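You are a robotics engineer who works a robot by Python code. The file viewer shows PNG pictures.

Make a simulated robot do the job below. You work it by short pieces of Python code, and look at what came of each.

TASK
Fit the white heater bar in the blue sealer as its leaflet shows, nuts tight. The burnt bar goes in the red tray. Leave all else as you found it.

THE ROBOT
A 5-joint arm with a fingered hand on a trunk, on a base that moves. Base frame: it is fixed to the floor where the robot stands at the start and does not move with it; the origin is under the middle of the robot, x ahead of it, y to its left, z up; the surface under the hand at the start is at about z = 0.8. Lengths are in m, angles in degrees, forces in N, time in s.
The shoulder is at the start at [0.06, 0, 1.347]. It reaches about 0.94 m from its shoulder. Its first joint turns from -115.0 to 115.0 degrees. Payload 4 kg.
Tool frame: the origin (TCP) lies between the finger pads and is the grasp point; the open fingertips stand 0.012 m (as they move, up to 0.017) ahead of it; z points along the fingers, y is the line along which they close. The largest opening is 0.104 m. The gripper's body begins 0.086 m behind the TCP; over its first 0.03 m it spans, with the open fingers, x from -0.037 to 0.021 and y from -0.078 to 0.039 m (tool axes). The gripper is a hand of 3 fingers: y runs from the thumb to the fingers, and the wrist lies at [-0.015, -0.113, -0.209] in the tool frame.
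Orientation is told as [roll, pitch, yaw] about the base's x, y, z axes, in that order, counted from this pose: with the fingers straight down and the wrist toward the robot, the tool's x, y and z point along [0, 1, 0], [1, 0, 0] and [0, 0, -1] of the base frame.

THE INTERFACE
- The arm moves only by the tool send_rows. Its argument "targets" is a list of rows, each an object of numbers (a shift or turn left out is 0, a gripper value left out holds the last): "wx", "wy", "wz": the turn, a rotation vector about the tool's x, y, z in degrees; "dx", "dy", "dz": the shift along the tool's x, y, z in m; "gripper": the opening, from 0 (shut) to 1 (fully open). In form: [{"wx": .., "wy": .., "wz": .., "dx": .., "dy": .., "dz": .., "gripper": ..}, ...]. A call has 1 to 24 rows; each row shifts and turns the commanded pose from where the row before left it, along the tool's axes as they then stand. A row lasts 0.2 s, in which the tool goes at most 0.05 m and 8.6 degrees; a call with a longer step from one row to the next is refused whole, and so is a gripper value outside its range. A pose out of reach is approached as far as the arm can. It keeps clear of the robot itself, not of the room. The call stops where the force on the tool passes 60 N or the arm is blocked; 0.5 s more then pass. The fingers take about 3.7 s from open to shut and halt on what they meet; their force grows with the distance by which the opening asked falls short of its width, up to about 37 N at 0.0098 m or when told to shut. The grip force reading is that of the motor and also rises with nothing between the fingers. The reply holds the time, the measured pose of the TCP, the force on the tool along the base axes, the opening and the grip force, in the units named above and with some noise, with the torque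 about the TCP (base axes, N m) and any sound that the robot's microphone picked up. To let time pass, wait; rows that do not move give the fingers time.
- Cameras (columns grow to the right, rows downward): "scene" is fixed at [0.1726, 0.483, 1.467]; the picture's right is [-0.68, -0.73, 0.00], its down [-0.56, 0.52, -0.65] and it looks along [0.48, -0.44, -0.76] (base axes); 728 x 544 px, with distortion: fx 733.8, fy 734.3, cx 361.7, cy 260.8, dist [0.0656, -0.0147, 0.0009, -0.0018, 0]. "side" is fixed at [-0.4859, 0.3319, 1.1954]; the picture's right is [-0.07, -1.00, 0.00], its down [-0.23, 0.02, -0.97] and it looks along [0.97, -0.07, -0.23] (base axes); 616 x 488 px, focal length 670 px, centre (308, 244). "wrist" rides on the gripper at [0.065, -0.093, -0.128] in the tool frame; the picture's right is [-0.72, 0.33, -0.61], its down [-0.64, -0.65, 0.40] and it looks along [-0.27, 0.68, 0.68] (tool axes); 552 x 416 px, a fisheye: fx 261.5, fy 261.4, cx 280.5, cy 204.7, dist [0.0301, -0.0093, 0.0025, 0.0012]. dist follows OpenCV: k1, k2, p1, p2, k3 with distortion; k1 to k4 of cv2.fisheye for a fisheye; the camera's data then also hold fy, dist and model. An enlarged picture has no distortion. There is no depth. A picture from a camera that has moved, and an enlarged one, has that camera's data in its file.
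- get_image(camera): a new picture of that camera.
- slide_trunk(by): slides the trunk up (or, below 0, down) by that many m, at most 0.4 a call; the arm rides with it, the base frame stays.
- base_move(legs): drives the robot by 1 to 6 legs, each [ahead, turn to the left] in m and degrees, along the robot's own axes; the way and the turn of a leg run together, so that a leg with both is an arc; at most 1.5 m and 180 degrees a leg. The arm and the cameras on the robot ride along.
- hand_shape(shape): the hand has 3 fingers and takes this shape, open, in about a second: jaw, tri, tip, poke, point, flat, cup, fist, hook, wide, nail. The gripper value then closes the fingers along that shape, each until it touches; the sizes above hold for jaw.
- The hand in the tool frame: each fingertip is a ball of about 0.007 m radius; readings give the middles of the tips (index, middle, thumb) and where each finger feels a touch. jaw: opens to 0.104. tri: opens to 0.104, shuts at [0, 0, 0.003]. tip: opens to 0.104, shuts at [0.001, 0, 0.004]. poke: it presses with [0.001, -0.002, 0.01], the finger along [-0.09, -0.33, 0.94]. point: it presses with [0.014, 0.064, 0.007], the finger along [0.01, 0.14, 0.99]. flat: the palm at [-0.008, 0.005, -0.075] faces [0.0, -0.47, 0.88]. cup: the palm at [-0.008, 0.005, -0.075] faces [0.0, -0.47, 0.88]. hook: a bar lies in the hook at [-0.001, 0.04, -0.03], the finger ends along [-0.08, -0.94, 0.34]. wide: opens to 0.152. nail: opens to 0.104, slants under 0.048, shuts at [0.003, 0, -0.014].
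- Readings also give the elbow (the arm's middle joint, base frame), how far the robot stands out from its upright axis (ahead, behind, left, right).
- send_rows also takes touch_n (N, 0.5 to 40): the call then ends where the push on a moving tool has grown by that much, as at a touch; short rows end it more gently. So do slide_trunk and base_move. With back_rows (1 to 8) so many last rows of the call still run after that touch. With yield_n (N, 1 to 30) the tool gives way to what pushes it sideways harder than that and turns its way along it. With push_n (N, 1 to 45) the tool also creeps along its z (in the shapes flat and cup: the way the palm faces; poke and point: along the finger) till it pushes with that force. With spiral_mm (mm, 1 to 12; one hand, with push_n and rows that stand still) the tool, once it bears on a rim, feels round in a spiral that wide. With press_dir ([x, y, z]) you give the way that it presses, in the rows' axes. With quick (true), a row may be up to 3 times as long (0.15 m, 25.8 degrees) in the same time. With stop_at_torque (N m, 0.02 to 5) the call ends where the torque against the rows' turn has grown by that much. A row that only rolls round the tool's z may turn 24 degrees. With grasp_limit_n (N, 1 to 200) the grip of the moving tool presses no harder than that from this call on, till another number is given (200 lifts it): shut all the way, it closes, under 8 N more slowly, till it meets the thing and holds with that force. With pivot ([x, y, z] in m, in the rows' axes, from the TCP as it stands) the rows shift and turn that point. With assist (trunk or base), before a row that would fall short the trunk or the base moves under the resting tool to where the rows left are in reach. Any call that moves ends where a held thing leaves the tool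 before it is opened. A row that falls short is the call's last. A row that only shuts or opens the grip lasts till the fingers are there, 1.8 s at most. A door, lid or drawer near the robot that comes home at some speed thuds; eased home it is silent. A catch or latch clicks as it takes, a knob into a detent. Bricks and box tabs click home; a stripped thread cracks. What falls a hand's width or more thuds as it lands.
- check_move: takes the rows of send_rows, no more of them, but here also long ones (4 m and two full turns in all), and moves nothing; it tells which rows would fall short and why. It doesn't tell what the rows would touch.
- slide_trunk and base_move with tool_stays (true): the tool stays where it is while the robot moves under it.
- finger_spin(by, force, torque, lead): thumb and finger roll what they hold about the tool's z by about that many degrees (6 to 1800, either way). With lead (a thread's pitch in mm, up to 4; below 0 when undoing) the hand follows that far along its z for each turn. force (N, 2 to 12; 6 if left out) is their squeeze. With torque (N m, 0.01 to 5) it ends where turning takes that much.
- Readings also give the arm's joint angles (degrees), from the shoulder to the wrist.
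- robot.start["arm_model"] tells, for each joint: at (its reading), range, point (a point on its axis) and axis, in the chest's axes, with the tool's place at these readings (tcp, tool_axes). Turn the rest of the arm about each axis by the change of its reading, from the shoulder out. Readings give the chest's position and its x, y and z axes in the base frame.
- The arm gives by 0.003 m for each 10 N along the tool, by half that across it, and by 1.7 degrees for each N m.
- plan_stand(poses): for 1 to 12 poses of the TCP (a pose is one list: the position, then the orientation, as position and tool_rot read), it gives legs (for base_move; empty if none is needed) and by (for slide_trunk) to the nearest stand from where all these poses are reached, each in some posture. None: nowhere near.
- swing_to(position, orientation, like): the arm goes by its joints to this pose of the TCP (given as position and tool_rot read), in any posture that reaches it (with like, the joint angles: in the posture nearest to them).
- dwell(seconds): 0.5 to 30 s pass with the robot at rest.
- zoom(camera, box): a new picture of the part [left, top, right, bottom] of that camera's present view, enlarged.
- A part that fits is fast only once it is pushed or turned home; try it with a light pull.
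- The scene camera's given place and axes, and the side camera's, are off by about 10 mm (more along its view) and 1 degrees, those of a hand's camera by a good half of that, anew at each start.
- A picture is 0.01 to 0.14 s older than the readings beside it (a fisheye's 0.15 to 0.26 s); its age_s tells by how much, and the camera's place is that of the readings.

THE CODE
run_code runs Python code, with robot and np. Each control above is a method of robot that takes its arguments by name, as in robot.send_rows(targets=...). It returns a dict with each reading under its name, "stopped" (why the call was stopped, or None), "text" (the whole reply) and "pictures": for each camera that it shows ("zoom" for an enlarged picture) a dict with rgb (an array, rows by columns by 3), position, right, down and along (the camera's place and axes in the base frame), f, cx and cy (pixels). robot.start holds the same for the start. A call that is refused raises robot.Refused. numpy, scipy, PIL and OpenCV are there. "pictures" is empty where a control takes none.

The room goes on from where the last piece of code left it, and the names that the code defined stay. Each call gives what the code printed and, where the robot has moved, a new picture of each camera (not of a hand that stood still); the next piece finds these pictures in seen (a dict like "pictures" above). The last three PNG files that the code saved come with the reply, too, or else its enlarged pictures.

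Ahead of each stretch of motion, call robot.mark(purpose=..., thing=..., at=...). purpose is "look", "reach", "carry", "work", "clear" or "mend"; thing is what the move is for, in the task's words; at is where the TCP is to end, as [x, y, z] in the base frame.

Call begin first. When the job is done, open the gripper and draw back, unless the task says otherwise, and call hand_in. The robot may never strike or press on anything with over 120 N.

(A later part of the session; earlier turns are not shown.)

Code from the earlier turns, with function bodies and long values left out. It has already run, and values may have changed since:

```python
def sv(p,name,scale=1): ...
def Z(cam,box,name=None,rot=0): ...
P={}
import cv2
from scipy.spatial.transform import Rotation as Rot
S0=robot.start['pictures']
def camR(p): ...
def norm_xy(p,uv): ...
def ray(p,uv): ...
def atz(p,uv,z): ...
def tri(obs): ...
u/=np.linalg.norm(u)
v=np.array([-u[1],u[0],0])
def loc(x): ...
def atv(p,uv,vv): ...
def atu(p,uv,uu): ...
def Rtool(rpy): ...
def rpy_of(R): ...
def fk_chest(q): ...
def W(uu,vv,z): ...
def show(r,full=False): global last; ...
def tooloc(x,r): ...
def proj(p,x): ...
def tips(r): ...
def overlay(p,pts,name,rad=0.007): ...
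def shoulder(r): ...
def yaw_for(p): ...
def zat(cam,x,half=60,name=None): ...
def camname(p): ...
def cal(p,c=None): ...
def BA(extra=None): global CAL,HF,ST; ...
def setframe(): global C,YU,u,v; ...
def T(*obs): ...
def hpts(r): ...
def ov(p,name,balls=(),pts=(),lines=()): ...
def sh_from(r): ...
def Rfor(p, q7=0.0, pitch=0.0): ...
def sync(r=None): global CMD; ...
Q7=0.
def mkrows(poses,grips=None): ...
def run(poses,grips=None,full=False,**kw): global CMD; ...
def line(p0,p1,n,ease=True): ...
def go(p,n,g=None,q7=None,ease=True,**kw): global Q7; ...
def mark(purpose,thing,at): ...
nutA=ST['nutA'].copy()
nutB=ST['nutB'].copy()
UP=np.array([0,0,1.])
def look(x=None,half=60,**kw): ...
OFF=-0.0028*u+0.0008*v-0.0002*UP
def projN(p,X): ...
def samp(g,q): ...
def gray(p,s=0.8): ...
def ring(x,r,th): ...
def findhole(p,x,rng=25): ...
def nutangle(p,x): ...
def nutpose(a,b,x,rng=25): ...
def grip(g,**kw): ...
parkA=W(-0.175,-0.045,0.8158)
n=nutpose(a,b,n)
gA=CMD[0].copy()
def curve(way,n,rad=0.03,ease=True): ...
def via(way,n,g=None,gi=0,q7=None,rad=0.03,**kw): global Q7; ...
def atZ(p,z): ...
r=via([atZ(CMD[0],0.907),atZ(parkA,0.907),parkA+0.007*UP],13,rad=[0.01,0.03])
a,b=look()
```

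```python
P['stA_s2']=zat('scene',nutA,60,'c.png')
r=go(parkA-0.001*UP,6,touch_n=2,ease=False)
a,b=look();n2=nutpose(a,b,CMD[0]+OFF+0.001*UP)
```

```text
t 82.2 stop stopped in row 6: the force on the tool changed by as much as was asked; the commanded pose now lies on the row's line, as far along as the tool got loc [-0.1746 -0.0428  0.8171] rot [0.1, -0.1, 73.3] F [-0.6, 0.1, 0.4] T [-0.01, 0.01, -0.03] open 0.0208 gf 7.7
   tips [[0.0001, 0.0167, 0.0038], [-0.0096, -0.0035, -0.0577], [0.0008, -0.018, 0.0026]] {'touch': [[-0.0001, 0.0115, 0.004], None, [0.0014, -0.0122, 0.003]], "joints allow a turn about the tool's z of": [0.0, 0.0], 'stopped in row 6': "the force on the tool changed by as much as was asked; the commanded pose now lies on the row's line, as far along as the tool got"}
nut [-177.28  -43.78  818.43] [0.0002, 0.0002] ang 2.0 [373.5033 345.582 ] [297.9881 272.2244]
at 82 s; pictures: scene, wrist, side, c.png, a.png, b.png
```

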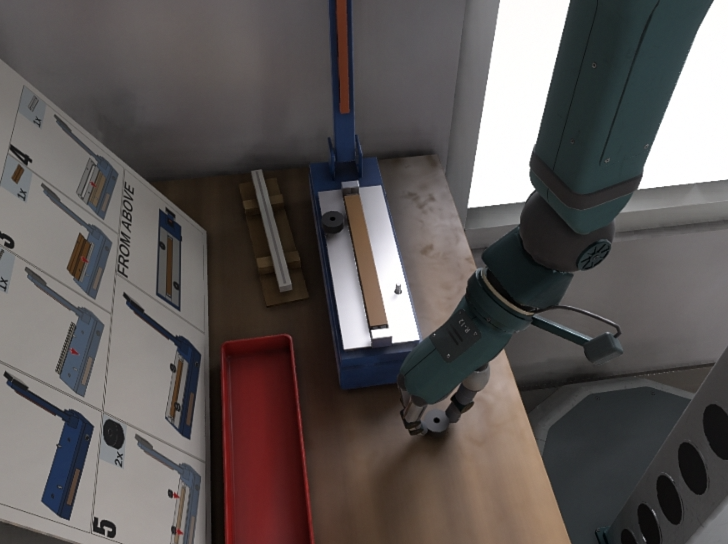

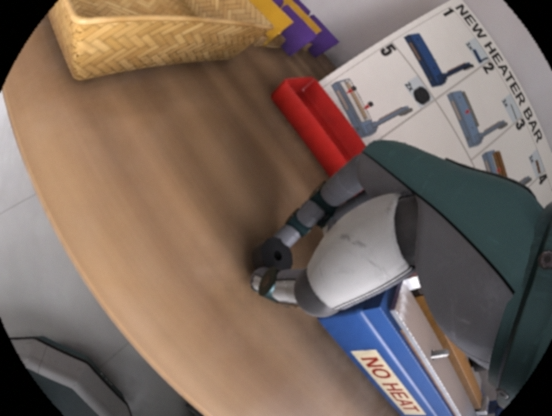

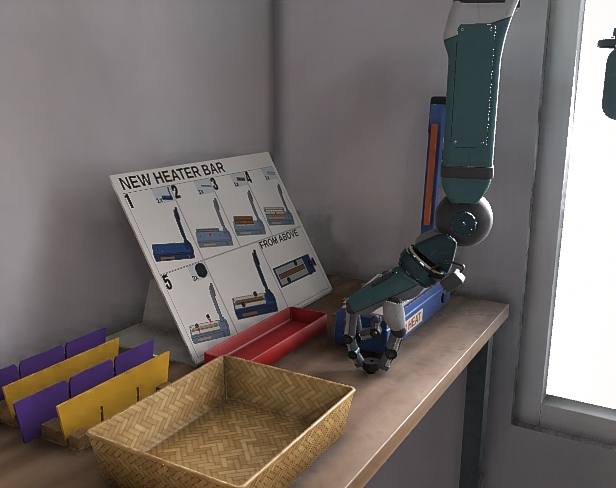

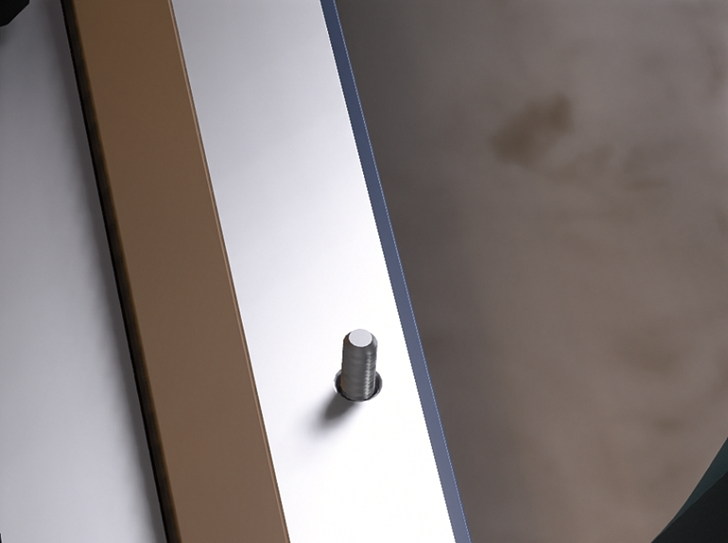

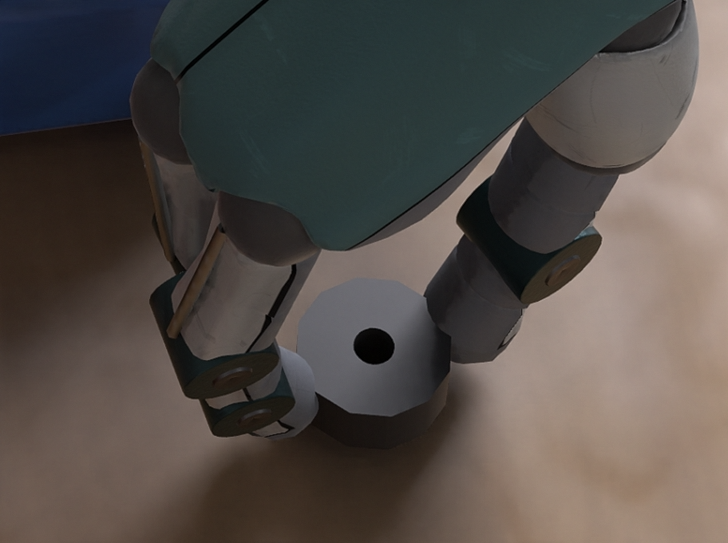

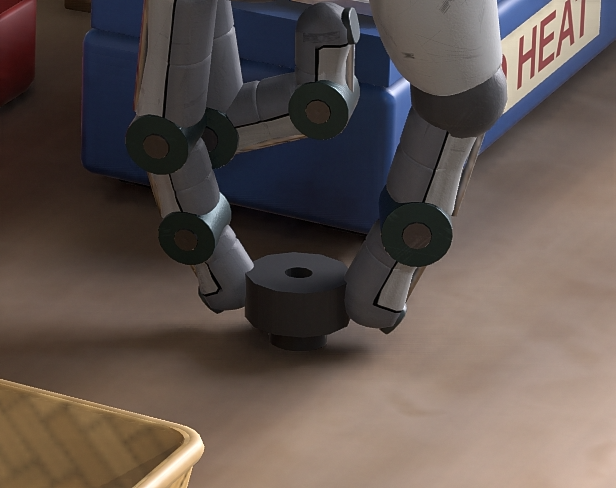

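```python
CMD=(atZ(parkA,0.8169),Rfor(parkA))
def run(poses,grips=None,full=False,**kw):
    global CMD
    r=show(robot.send_rows(targets=mkrows(poses,grips),**kw),full)
    if r['stopped'] and "row's line" in r['stopped']:
        m=np.array(r['position']);al=[CMD]+list(poses);best=None
        for (p0,Ra),(p1,Rb) in zip(al[:-1],al[1:]):
            d=p1-p0;t=np.clip((m-p0)@d/max(d@d,1e-12),0,1);e=np.linalg.norm(m-p0-t*d)
            if best is None or e<best[0]: best=(e,p0+t*d,Ra@Rot.from_rotvec(t*Rot.from_matrix(Ra.T@Rb).as_rotvec()).as_matrix())
        CMD=best[1:]
    elif r['stopped'] or any(k in kw for k in('push_n','yield_n')): sync(r)
    else: CMD=poses[-1]
    e=np.array(r['position'])-CMD[0]
    print('   cmd',np.round(loc(CMD[0])*1000,1),'err mm',np.round(1000*np.array([e@u,e@v,e[2]]),1),'deg',np.round(np.array(r['tool_rot'])-rpy_of(CMD[1]),2))
    if not full:
        ex={k:x for k,x in r.items() if k not in robot.start and k not in('pictures','text') and not k.startswith(('joints allow','stopped'))}
        print('   tips',r['fingertips'],ex)
    return r
mark('clear','near nut',CMD[0])
r=grip(0.36)
a,b=look();nA_park=nutpose(a,b,n2)
gB=nutB-OFF;gB[2]=0.8828
mark('reach','far nut',gB)
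r=via([atZ(CMD[0],0.912),atZ(gB,0.912),gB+0.012*UP],15,rad=[0.03,0.015])
a,b=look(nutB);nB0=nutpose(a,b,nutB,8)
```

```text
t 83.4 stop None loc [-0.1744 -0.0427  0.8168] rot [0.1, 0.0, 73.3] F [-0.9, -0.6, 0.1] T [-0.01, 0.0, -0.02] open 0.037 gf 0.1
   cmd [-175.   -45.   816.9] err mm [ 0.6  2.3 -0.1] deg [ 0.1   0.   -0.29]
   tips [[0.0003, 0.0261, 0.0044], [-0.0094, -0.0038, -0.0487], [-0.0004, -0.0272, 0.0045]] {'mean force': [-0.14, 0.25, 0.35]}
nut [-177.3   -44.13  818.31] [0.0001, 0.0001] ang 29.5 [375.4765 345.8899] [299.4547 269.8794]
t 86.8 stop None loc [0.0547 0.0269 0.8955] rot [-0.1, -0.1, 47.3] F [-0.3, -0.1, 0.5] T [0.0, -0.01, 0.03] open 0.0371 gf 0.0
   cmd [ 52.7  27.1 894.8] err mm [ 2.  -0.2  0.7] deg [-0.1  -0.1  -0.21]
   tips [[0.0003, 0.0261, 0.0044], [-0.009, -0.004, -0.0481], [-0.0004, -0.0272, 0.0045]] {}
nut [ 49.45  27.78 881.16] [0.0, 0.0] ang 1.0 [361.1969 314.8144] [298.7348 264.3037]
at 87 s; pictures: scene, wrist, side, a.png, b.png
```

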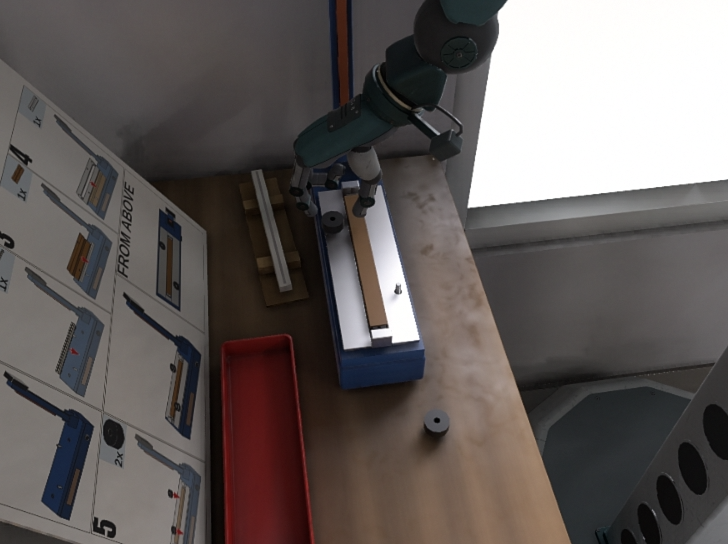

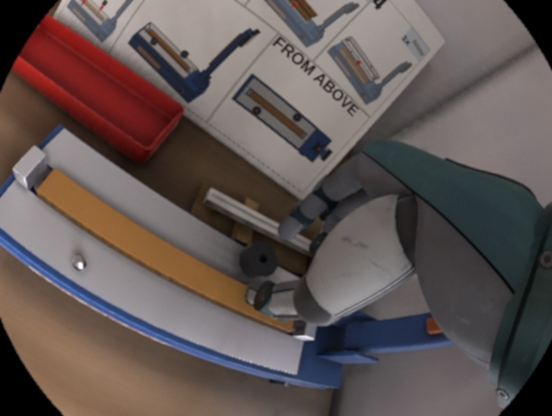

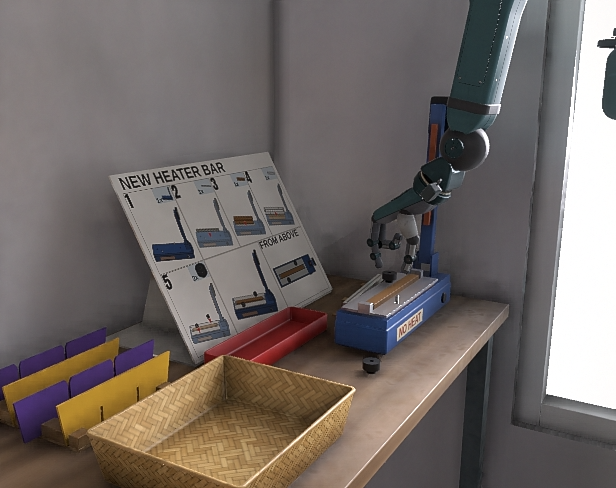

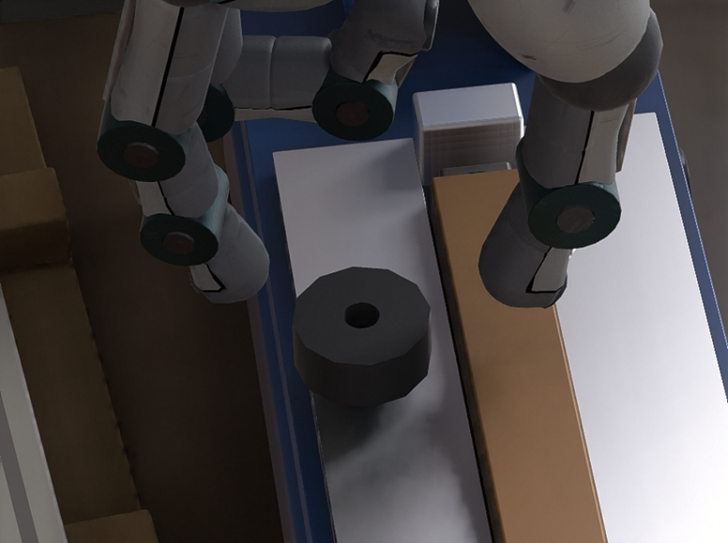

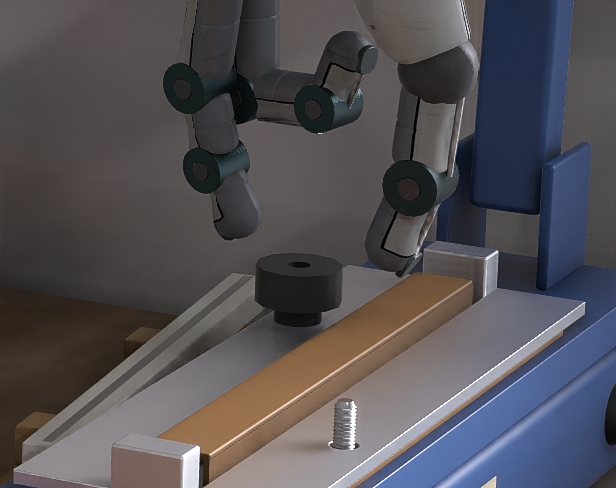

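```python
ti=T((a,(229,264)),(b,(238,216)));tt=T((a,(519,266)),(b,(389,246)))
print(ti,tt,'mid',(ti[0]+tt[0])/2,'nut',loc(nB0),'cmd',loc(CMD[0]))
print('nail',loc(atu(cal(b),(402,277),tt[0][0]-.001)),'A closed',loc(atu(cal('stA_d'),(387,259),-0.049)),loc(atu(cal('stA_d'),(374,227),-0.049)))
print('stud A top',T(('stA_s2',(360.5,337.5)),(b,(345,400))))
```

```text
(array([0.0566, 0.0506, 0.8907]), [0.0001, 0.0001]) (array([ 0.0471, -0.0008,  0.8915]), [0.0002, 0.0002]) mid [0.0519 0.0249 0.8911] nut [0.0494 0.0278 0.8812] cmd [0.0527 0.0271 0.8948]
nail [ 0.0461 -0.0054  0.8831] A closed [-0.049  -0.0521  0.8874] [-0.049  -0.0481  0.8955]
stud A top (array([-0.0495, -0.0277,  0.8766]), [0.0001, 0.0001])
at 87 s; pictures: none, as the robot has not moved
```

```python
gB=atZ(CMD[0]-0.0022*u+0.0023*v,0.8831)
r=go(gB,4,touch_n=4)
a0,b0=a,b
a,b=look(nutB)
def track(p0,q,p1,h=22,rng=90,guess=(0,0)):
    g0=cv2.cvtColor(p0['rgb'],cv2.COLOR_RGB2LAB).astype(np.float32);g1=cv2.cvtColor(p1['rgb'],cv2.COLOR_RGB2LAB).astype(np.float32)
    x,y=int(round(q[0])),int(round(q[1]));t=g0[y-h:y+h+1,x-h:x+h+1]
    gx,gy=int(x+guess[0]),int(y+guess[1]);x0,y0=max(gx-h-rng,0),max(gy-h-rng,0)
    m=cv2.matchTemplate(g1[y0:gy+h+rng+1,x0:gx+h+rng+1],t,cv2.TM_CCOEFF_NORMED);_,mx,_,(i,j)=cv2.minMaxLoc(m)
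    sub=lambda a,b,c:0.5*(a-c)/(a-2*b+c)
    di=sub(*m[j,i-1:i+2]) if 0<i<m.shape[1]-1 else 0;dj=sub(*m[j-1:j+2,i]) if 0<j<m.shape[0]-1 else 0
    return np.array([x0+i+h+di+q[0]-x,y0+j+h+dj+q[1]-y]),mx
def moved(a0,qa,b0,qb,a,b,ha=24,hb=20):
    X0=T((a0,qa),(b0,qb))[0];ta,ma=track(a0,qa,a,ha);tb,mb=track(b0,qb,b,hb);X1,e=T((a,ta),(b,tb));print('moved mm',np.round(1000*(X1-X0),2),round(ma,2),round(mb,2),e);return X1-X0
d=moved(a0,(574,219),b0,(408,189),a,b);d2=moved(a0,(179,242),b0,(200,173),a,b);print((ti[0]+tt[0])/2+d,tt[0]+d)
```

```text
t 88.1 stop None loc [0.0528 0.0294 0.883 ] rot [0.2, -0.3, 47.4] F [0.5, 0.6, 0.2] T [-0.01, -0.03, -0.02] open 0.0371 gf 0.0
   cmd [ 50.5  29.4 883.1] err mm [ 2.3 -0.  -0.1] deg [ 0.2  -0.3  -0.37]
   tips [[0.0003, 0.0261, 0.0044], [-0.009, -0.004, -0.0481], [-0.0004, -0.0272, 0.0045]] {}
moved mm [ -2.87   2.34 -11.65] 0.94 0.91 [0.0001, 0.0001]
moved mm [ -3.27   2.29 -11.46] 0.92 0.97 [0.0002, 0.0002]
[0.049  0.0272 0.8795] [0.0442 0.0015 0.8798]
at 88 s; pictures: scene, wrist, side, a.png, b.png
```

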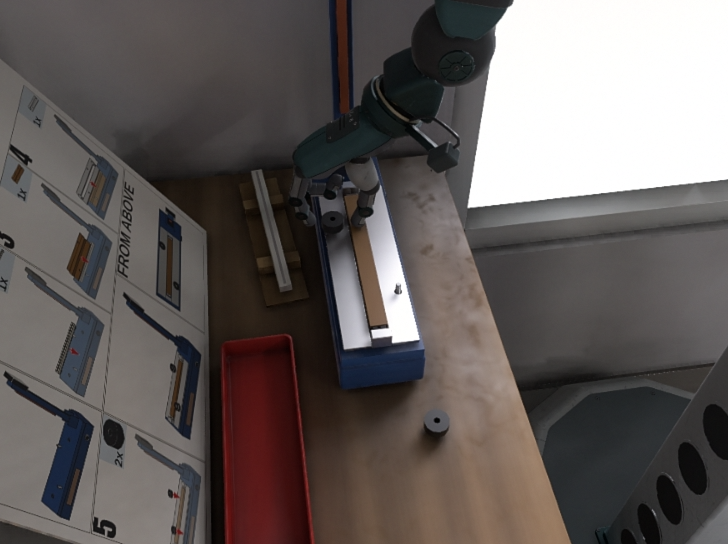

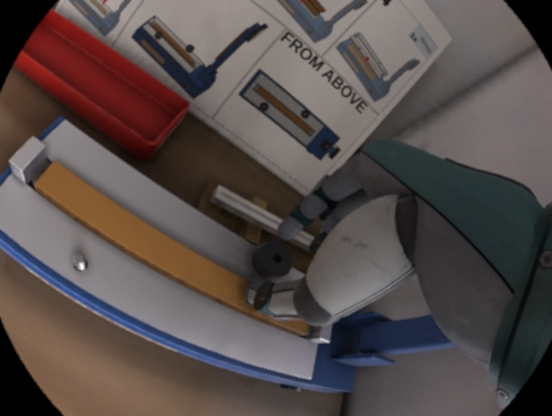

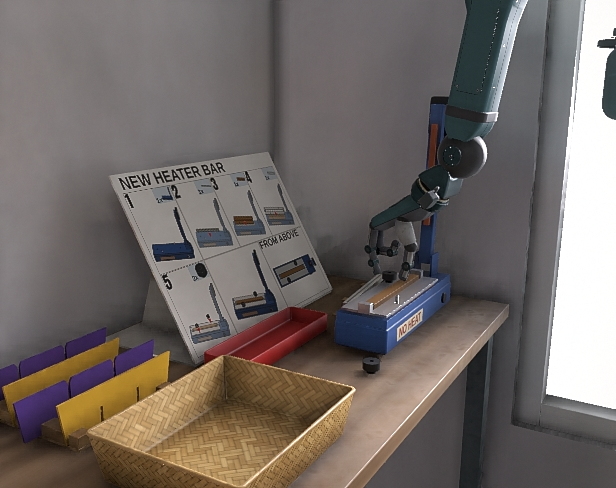

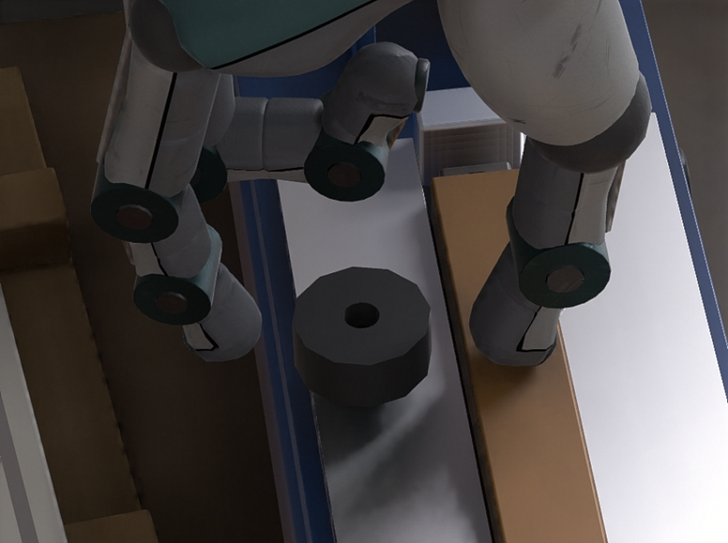

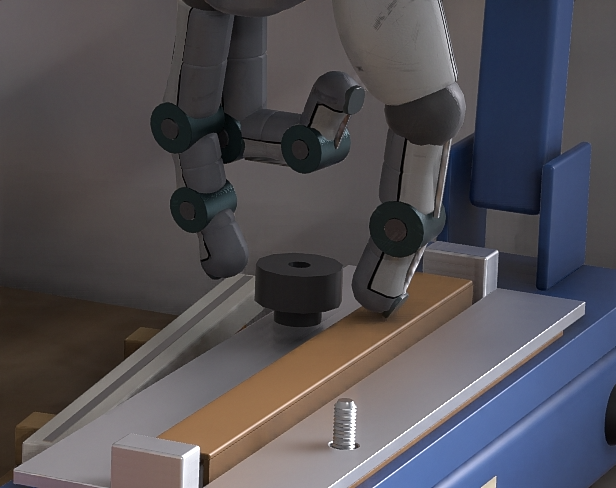

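```python
mark('work','far nut',gB)
r=go(CMD[0]-0.0007*UP+0.0002*v,1,g=0.30)
r=show(robot.finger_spin(by=-400,force=8));print(r['fingers rolled'],r['strokes'])
a,b=look(nutB);n=nutpose(a,b,nB0,12)
```

```text
t 89.6 stop None loc [0.0513 0.029  0.8811] rot [0.2, -0.2, 47.4] F [0.1, -0.6, 1.1] T [0.0, 0.01, -0.03] open 0.033 gf 0.1
   cmd [ 50.5  29.6 882.4] err mm [ 0.8 -0.6 -1.3] deg [ 0.2  -0.2  -0.38]
   tips [[-0.0004, 0.0215, 0.0048], [-0.0091, -0.0031, -0.0474], [-0.0013, -0.0239, 0.0031]] {'touch': [None, None, [0.003, -0.0271, 0.012]]}
t 116.1 stop None loc [0.0513 0.0286 0.8812] rot [0.2, -0.2, 47.4] F [1.0, 0.1, 1.1] T [-0.02, 0.01, 0.02] open 0.0287 gf 0.1
-399.0 12
nut [ 49.42  27.74 882.87] [0.0, 0.0] ang 7.0 [360.9796 308.5285] [299.2063 258.5817]
at 116 s; pictures: scene, wrist, side, a.png, b.png
```

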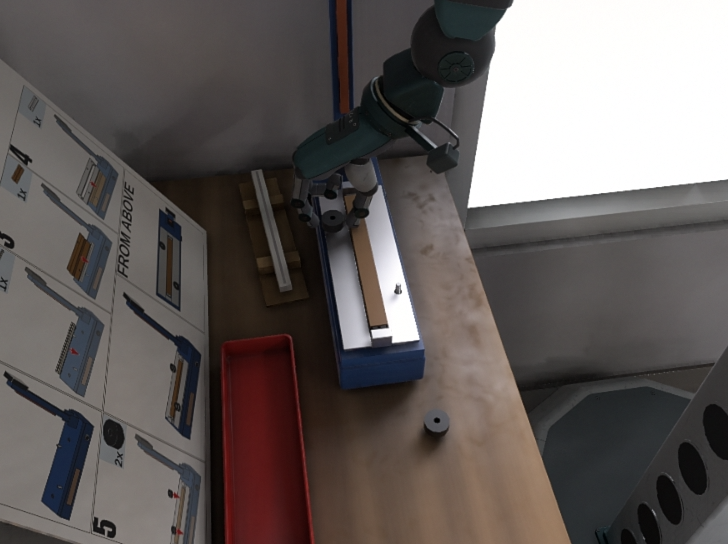

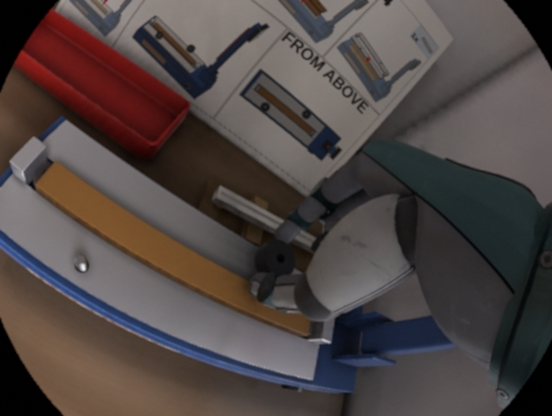

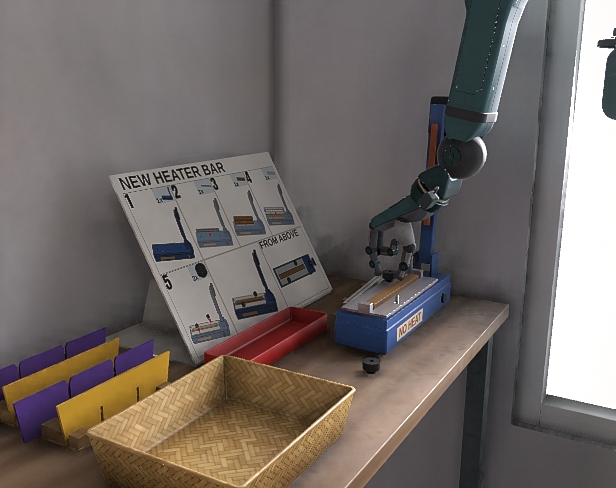

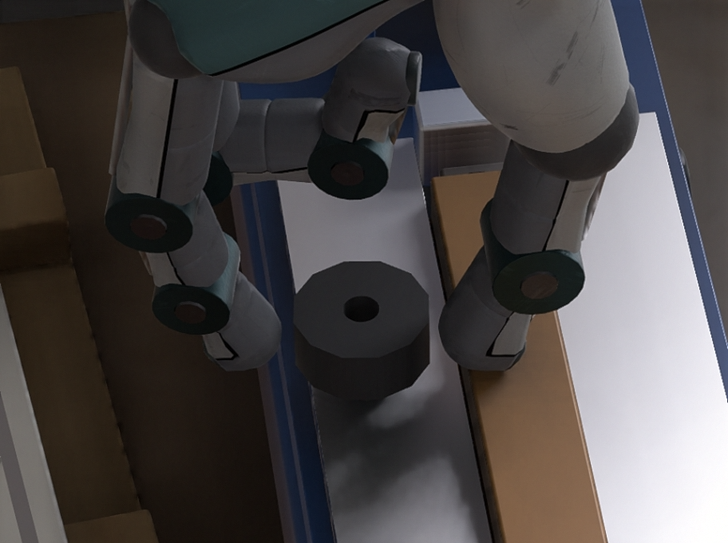

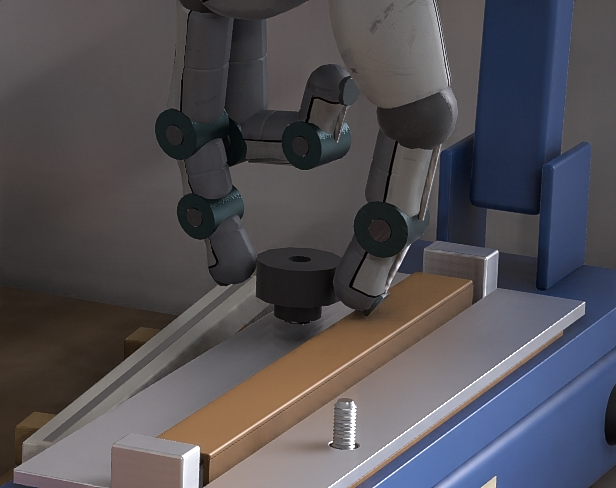

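```python
gB=CMD[0].copy()
r=show(robot.finger_spin(by=-390,force=6));print(r['fingers rolled'],r['strokes'])
a,b=look(nutB);n=nutpose(a,b,n,12)
```

```text
t 142.7 stop None loc [0.0512 0.0284 0.8814] rot [0.1, -0.1, 47.5] F [0.3, -0.6, 1.4] T [-0.01, 0.03, 0.0] open 0.0276 gf 0.1
-386.0 12
nut [ 49.77  27.87 884.17] [0.0, 0.0] ang 3.5 [359.9554 302.0298] [299.24   254.0268]
at 143 s; pictures: scene, wrist, side, a.png, b.png
```

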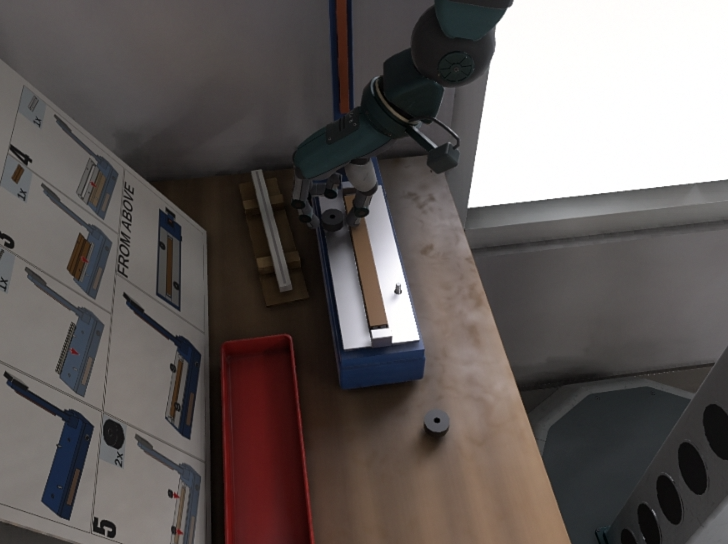

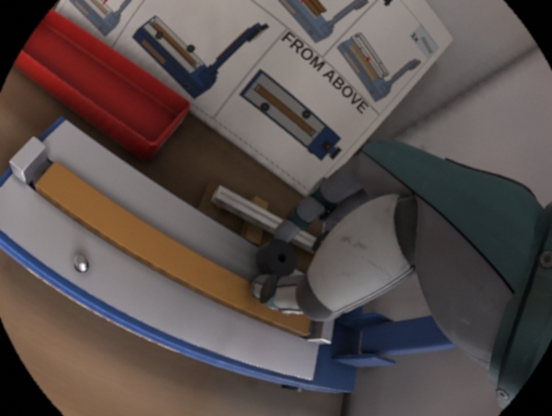

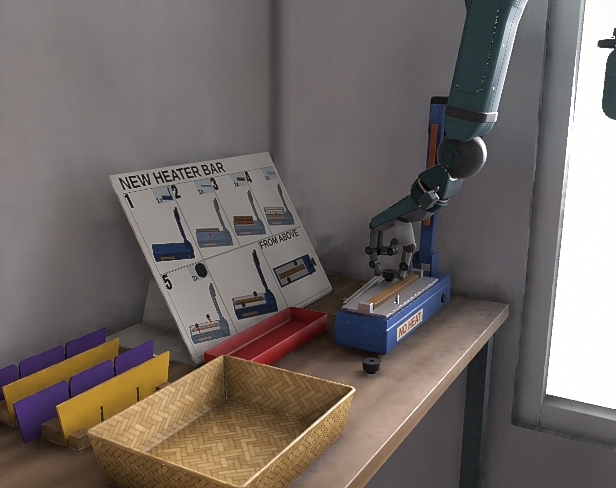

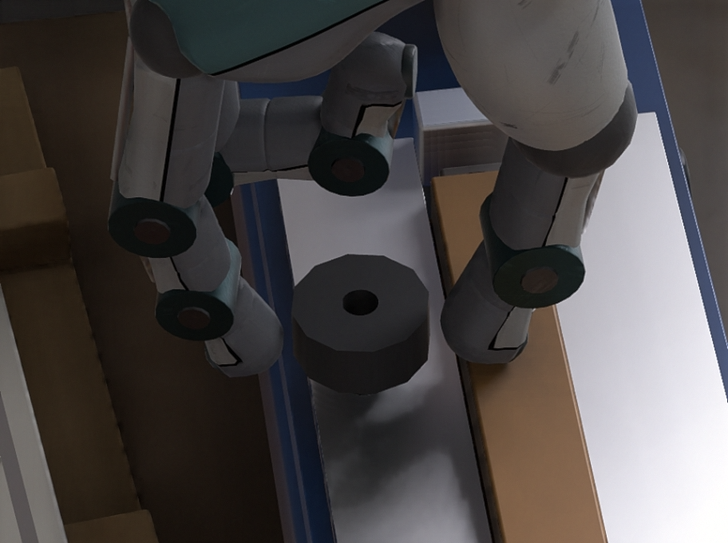

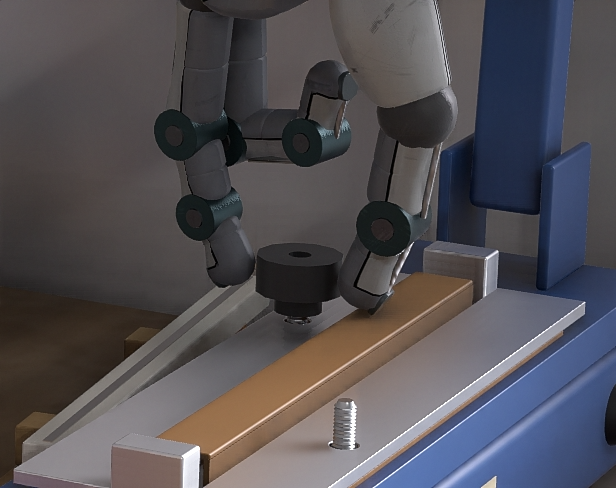

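```python
parkB=W(-0.175,0.028,0.8158)
mark('carry','far nut',parkB)
r=grip(0.0,grasp_limit_n=8)
r=go(gB+0.016*UP+0.001*v,4,touch_n=3.5,ease=False)
a,b=look(nutB);n2=nutpose(a,b,n+(CMD[0][2]-gB[2])*UP)
```

```text
t 144.0 stop None loc [0.0512 0.0288 0.8811] rot [0.1, -0.2, 47.5] F [0.8, 1.4, 1.2] T [-0.01, 0.0, 0.01] open 0.0221 gf 7.8
   cmd [ 50.5  29.6 882.4] err mm [ 0.6 -0.8 -1.3] deg [ 0.1  -0.2  -0.28]
   tips [[-0.0008, 0.0176, 0.0041], [-0.0082, -0.0032, -0.0529], [0.0003, -0.0179, 0.0029]] {'mean force': [0.45, 0.18, 0.86], 'touch': [[0.0001, 0.0119, 0.0042], None, [-0.0001, -0.0135, 0.0034]]}
t 145.2 stop None loc [0.0506 0.0307 0.8976] rot [0.1, -0.2, 47.5] F [0.0, -0.2, 0.3] T [-0.01, 0.03, -0.02] open 0.0219 gf 7.3
   cmd [ 50.5  30.6 898.4] err mm [ 0.1  0.1 -0.8] deg [ 0.1  -0.2  -0.29]
   tips [[-0.0008, 0.0176, 0.0041], [-0.0086, -0.0024, -0.0586], [0.0003, -0.0179, 0.0029]] {'touch': [[0.0001, 0.0115, 0.0045], None, [-0.0004, -0.0116, 0.0035]]}
nut [ 49.32  28.06 899.65] [0.0, 0.0] ang 7.0 [356.4955 243.269 ] [299.9783 202.7546]
at 145 s; pictures: scene, wrist, side, a.png, b.png
```

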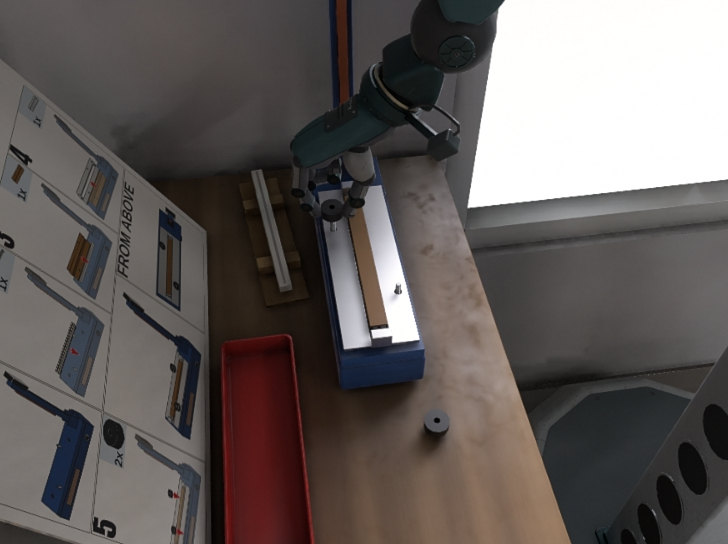

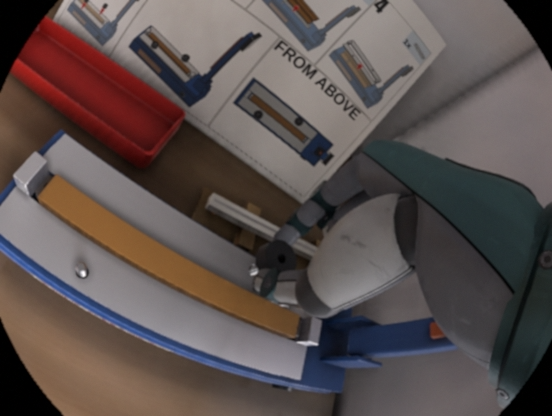

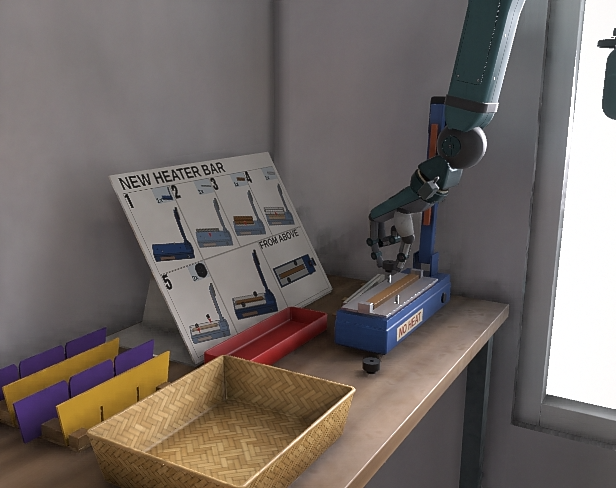

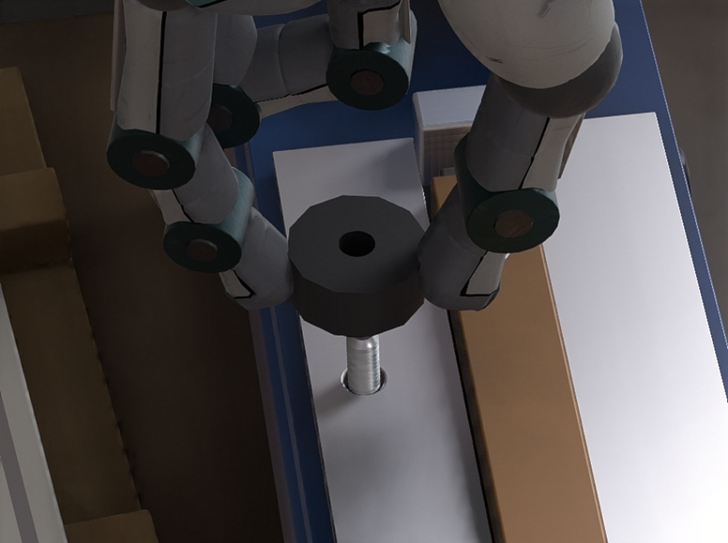

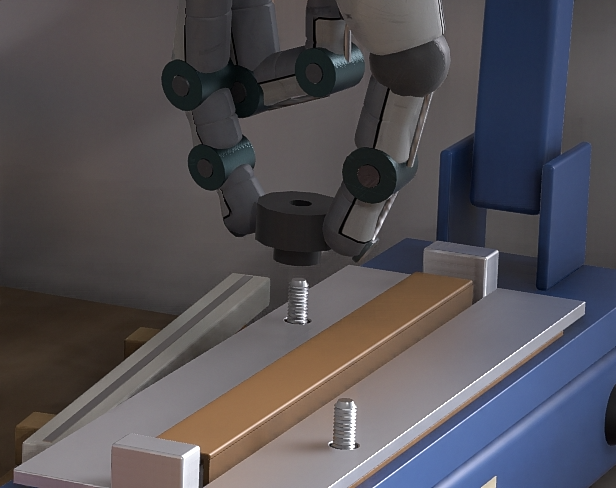

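```python
P['stB_s']=a;P['stB_d']=b
r=via([atZ(CMD[0],0.908),atZ(parkB,0.908),parkB+0.006*UP],16,rad=[0.01,0.03])
r=go(parkB-0.002*UP,6,touch_n=2,ease=False)
a,b=look();n2=nutpose(a,b,CMD[0]+OFF+0.001*UP)
if abs(n2[2]-nA_park[2])<0.001:
    mark('clear','far nut',CMD[0]);r=grip(0.36);a,b=look();nB_park=nutpose(a,b,n2)
P['ref_sf']=Z('scene',[300,160,420,260]);P['ref_sn']=Z('scene',[320,260,440,360]);P['ref_sm']=Z('scene',[310,210,430,300],'c.png')
```

```text
t 148.7 stop None loc [-0.175   0.0291  0.8213] rot [0.0, 0.1, 71.1] F [0.0, -0.9, -0.1] T [-0.02, -0.04, -0.02] open 0.0219 gf 8.3
   cmd [-175.    28.   821.8] err mm [-0.   1.1 -0.5] deg [ 0.    0.1  -0.25]
   tips [[-0.0008, 0.0176, 0.0041], [-0.0086, -0.0024, -0.0586], [0.0003, -0.0179, 0.0029]] {'touch': [[0.0003, 0.0123, 0.0035], None, [0.0, -0.0116, 0.0035]]}
t 150.8 stop stopped in row 6: the force on the tool changed by as much as was asked; the commanded pose now lies on the row's line, as far along as the tool got loc [-0.1734  0.0287  0.8148] rot [0.0, 0.1, 71.1] F [-0.6, 0.3, 1.1] T [0.0, 0.05, 0.03] open 0.0219 gf 8.3
   cmd [-175.    28.   814.8] err mm [1.6 0.7 0. ] deg [ 0.    0.1  -0.25]
   tips [[-0.0008, 0.0176, 0.0041], [-0.0086, -0.0024, -0.0586], [0.0003, -0.0179, 0.0029]] {'touch': [[0.0008, 0.0128, 0.0038], None, [0.0, -0.0124, 0.0026]]}
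nut [-173.95   28.85  818.64] [0.0001, 0.0001] ang 28.0 [354.7913 328.2814] [295.5841 253.5688]
t 152.0 stop None loc [-0.1734  0.0289  0.8143] rot [0.0, 0.1, 71.1] F [0.2, 0.3, -0.6] T [0.02, -0.02, 0.01] open 0.0383 gf 0.0
   cmd [-175.    28.   814.8] err mm [ 1.6  0.9 -0.5] deg [ 0.    0.1  -0.25]
   tips [[0.0001, 0.026, 0.0041], [-0.0091, -0.0037, -0.0473], [0.0, -0.0264, 0.0039]] {'mean force': [-0.21, -0.16, 0.36]}
nut [-173.72   29.08  818.58] [0.0001, 0.0001] ang 28.0 [353.1468 324.4073] [295.261  253.3163]
at 152 s; pictures: scene, wrist, side, a.png, b.png, c.png
```

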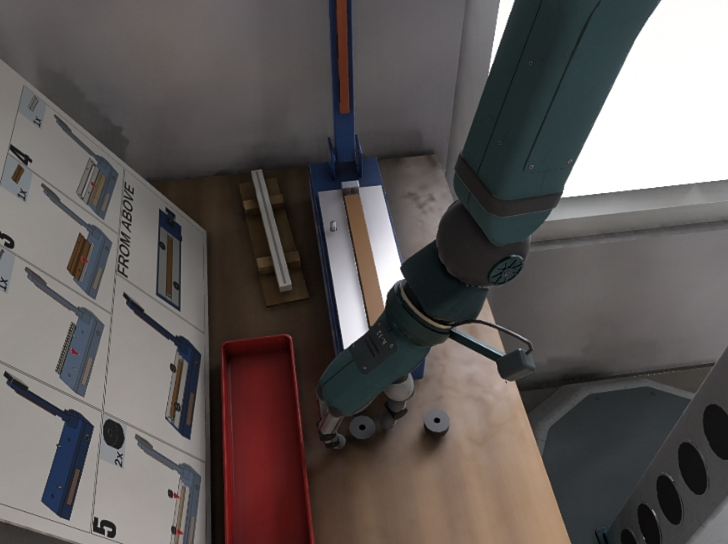

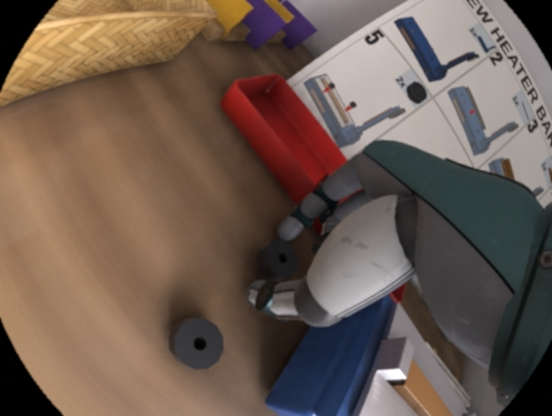

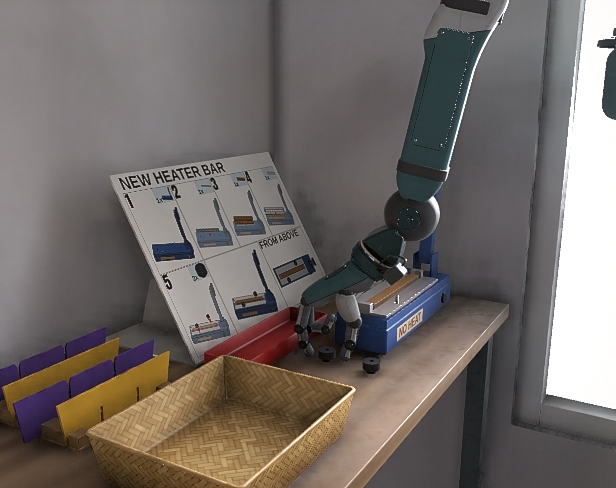

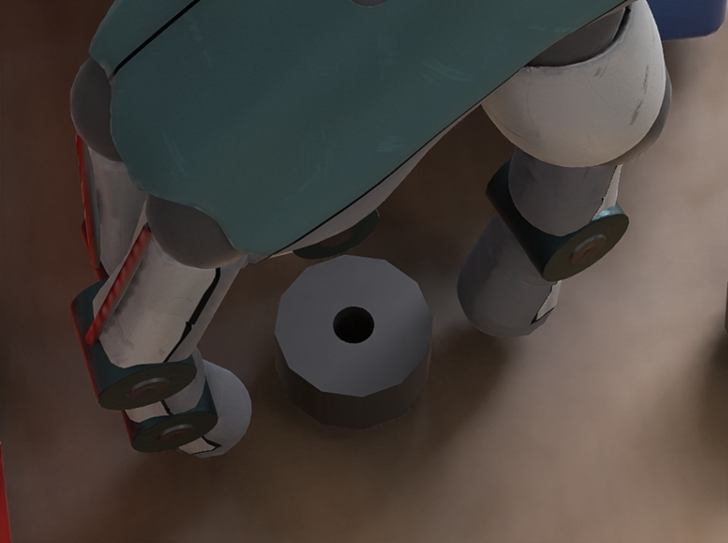

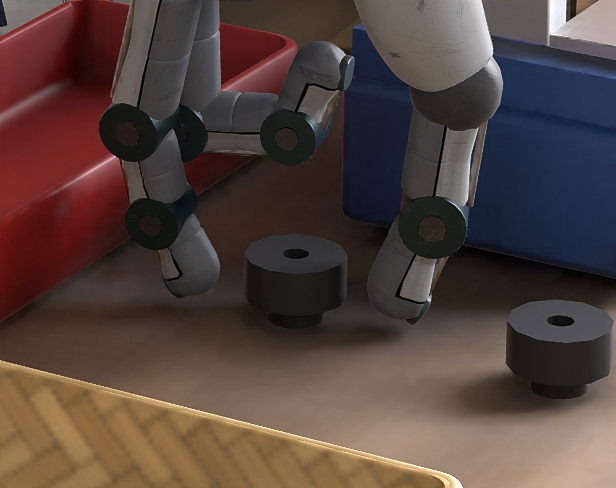

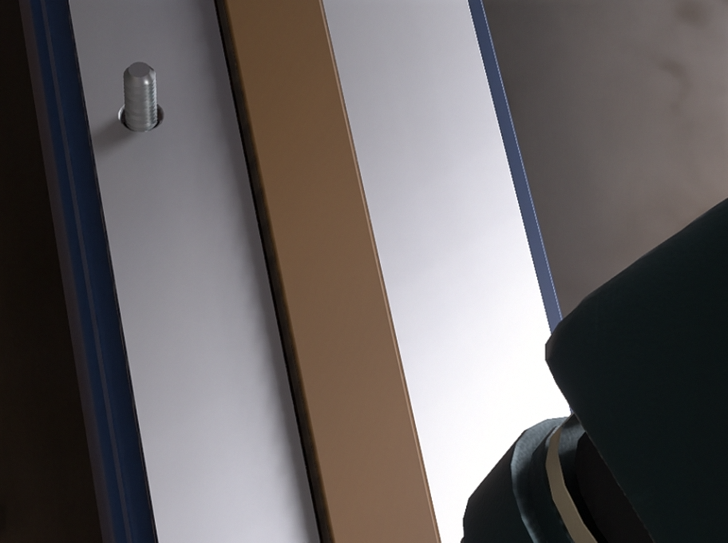

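```python
gS=W(0.0015,0.0,0.8765)
mark('reach','cover with frame',gS)
r=via([atZ(CMD[0],0.915),atZ(gS,0.915)],12,rad=0.035)
r=show(robot.hand_shape(shape='jaw'))
r=go(atZ(gS,0.892),12,g=0.28,q7=-2.0)
a,b=look(W(0,0,0.88))
```

```text
t 154.7 stop None loc [0.0023 0.0005 0.915 ] rot [0.1, -0.1, 52.4] F [0.4, -0.6, -0.3] T [0.04, -0.02, -0.03] open 0.0387 gf 0.0
   cmd [  1.5   0.  915. ] err mm [0.8 0.5 0. ] deg [ 0.1  -0.1  -0.37]
   tips [[0.0001, 0.026, 0.0041], [-0.0092, -0.0038, -0.047], [0.0, -0.0264, 0.0039]] {}
t 155.6 stop None loc [0.0027 0.0005 0.9149] rot [0.1, -0.1, 52.4] F [1.2, 1.4, 0.2] T [0.0, -0.02, 0.01] open 0.0977 gf 0.1
t 158.3 stop None loc [0.0026 0.0013 0.8926] rot [-1.3, 0.1, 54.3] F [-0.3, 0.6, 0.4] T [-0.01, 0.02, 0.0] open 0.0304 gf 0.1
   cmd [  1.5   0.  892. ] err mm [1.1 1.3 0.6] deg [-0.1   0.08 -0.2 ]
   tips [[0.0063, 0.0211, 0.0044], [-0.0112, 0.0215, 0.0041], [0.0005, -0.0225, 0.0029]] {}
at 158 s; pictures: scene, wrist, side, a.png, b.png
```

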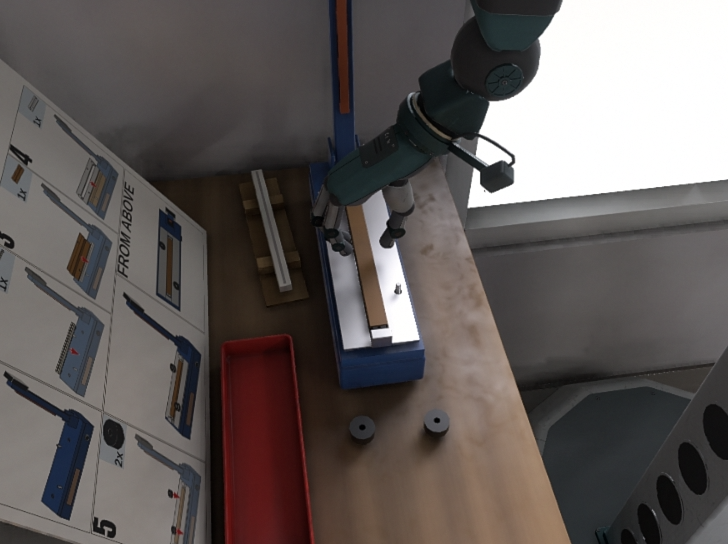

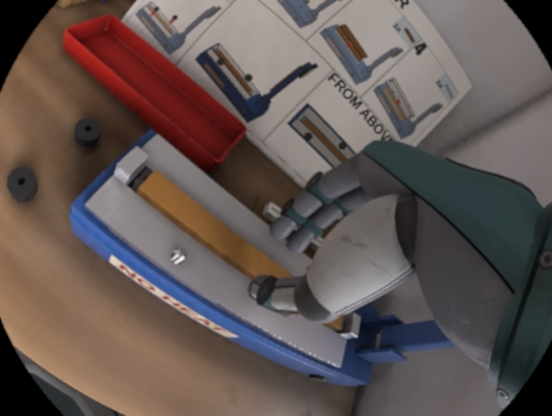

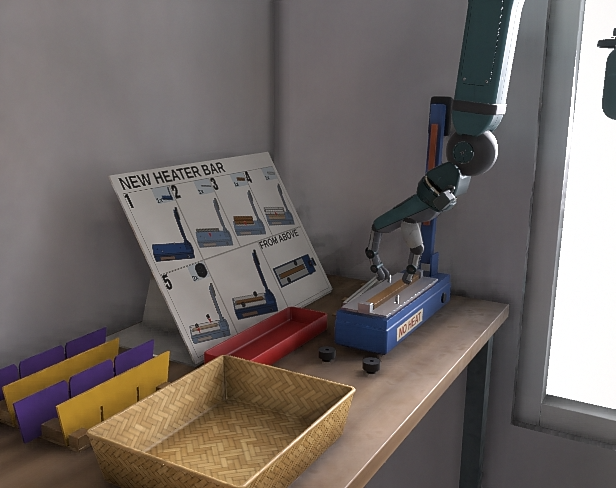

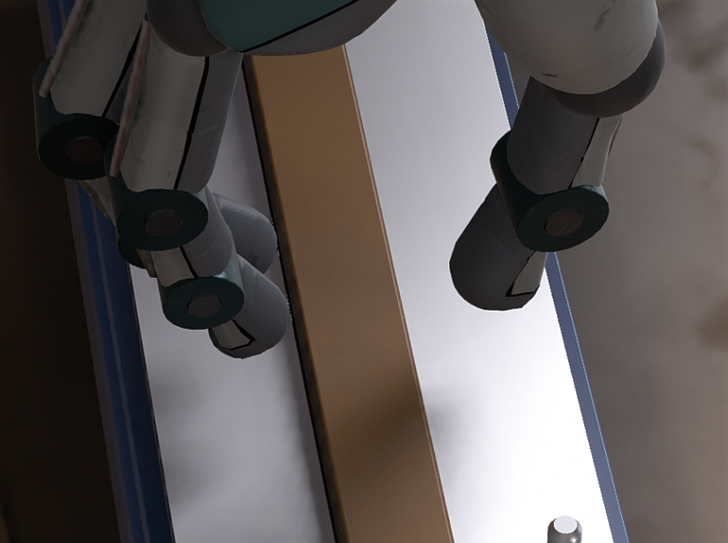

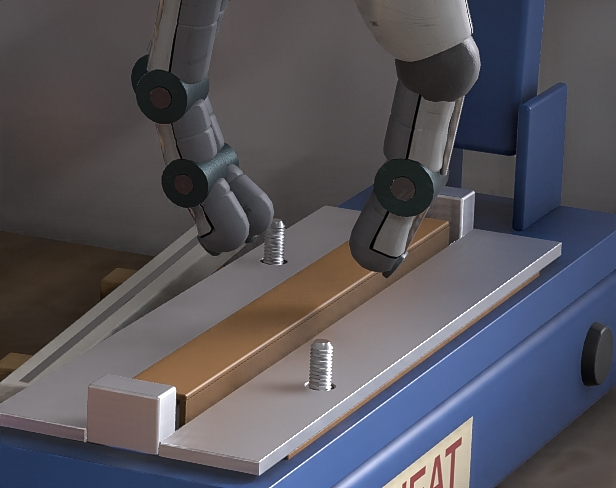

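```python
ti=T((a,(249,317)),(b,(224,228)));tm=T((a,(237,237)),(b,(248,214)));tt=T((a,(491,269)),(b,(376,246)))
print(ti,tm,tt)
mid=(ti[0]*.65+tm[0]*.35+tt[0])/2;print('mid',mid)
P['ref_d']=b
gS=atZ(CMD[0]-mid[0]*u-(mid[1]+0.0002)*v,0.8745)
r=go(gS,7,touch_n=2,ease=False)
a,b=look(W(0,0,0.88))
```

```text
(array([-0.0051,  0.0203,  0.889 ]), [0.0001, 0.0001]) (array([0.0134, 0.0203, 0.8888]), [0.0007, 0.0007]) (array([-0.0009, -0.0231,  0.8894]), [0.0, 0.0])
mid [ 0.0003 -0.0014  0.8892]
t 160.5 stop stopped in row 7: the force on the tool changed by as much as was asked; the commanded pose now lies on the row's line, as far along as the tool got loc [0.0034 0.0016 0.8764] rot [-1.3, 0.1, 54.3] F [-0.8, -0.6, 0.5] T [0.01, 0.01, 0.02] open 0.0302 gf 0.0
   cmd [  1.3   1.1 876.4] err mm [2.1 0.5 0. ] deg [-0.1   0.08 -0.24]
   tips [[0.0063, 0.0211, 0.0044], [-0.0112, 0.0215, 0.0041], [0.0005, -0.0225, 0.0029]] {'touch': [[0.01, 0.022, 0.0114], None, None]}
at 161 s; pictures: scene, wrist, side, a.png, b.png
```

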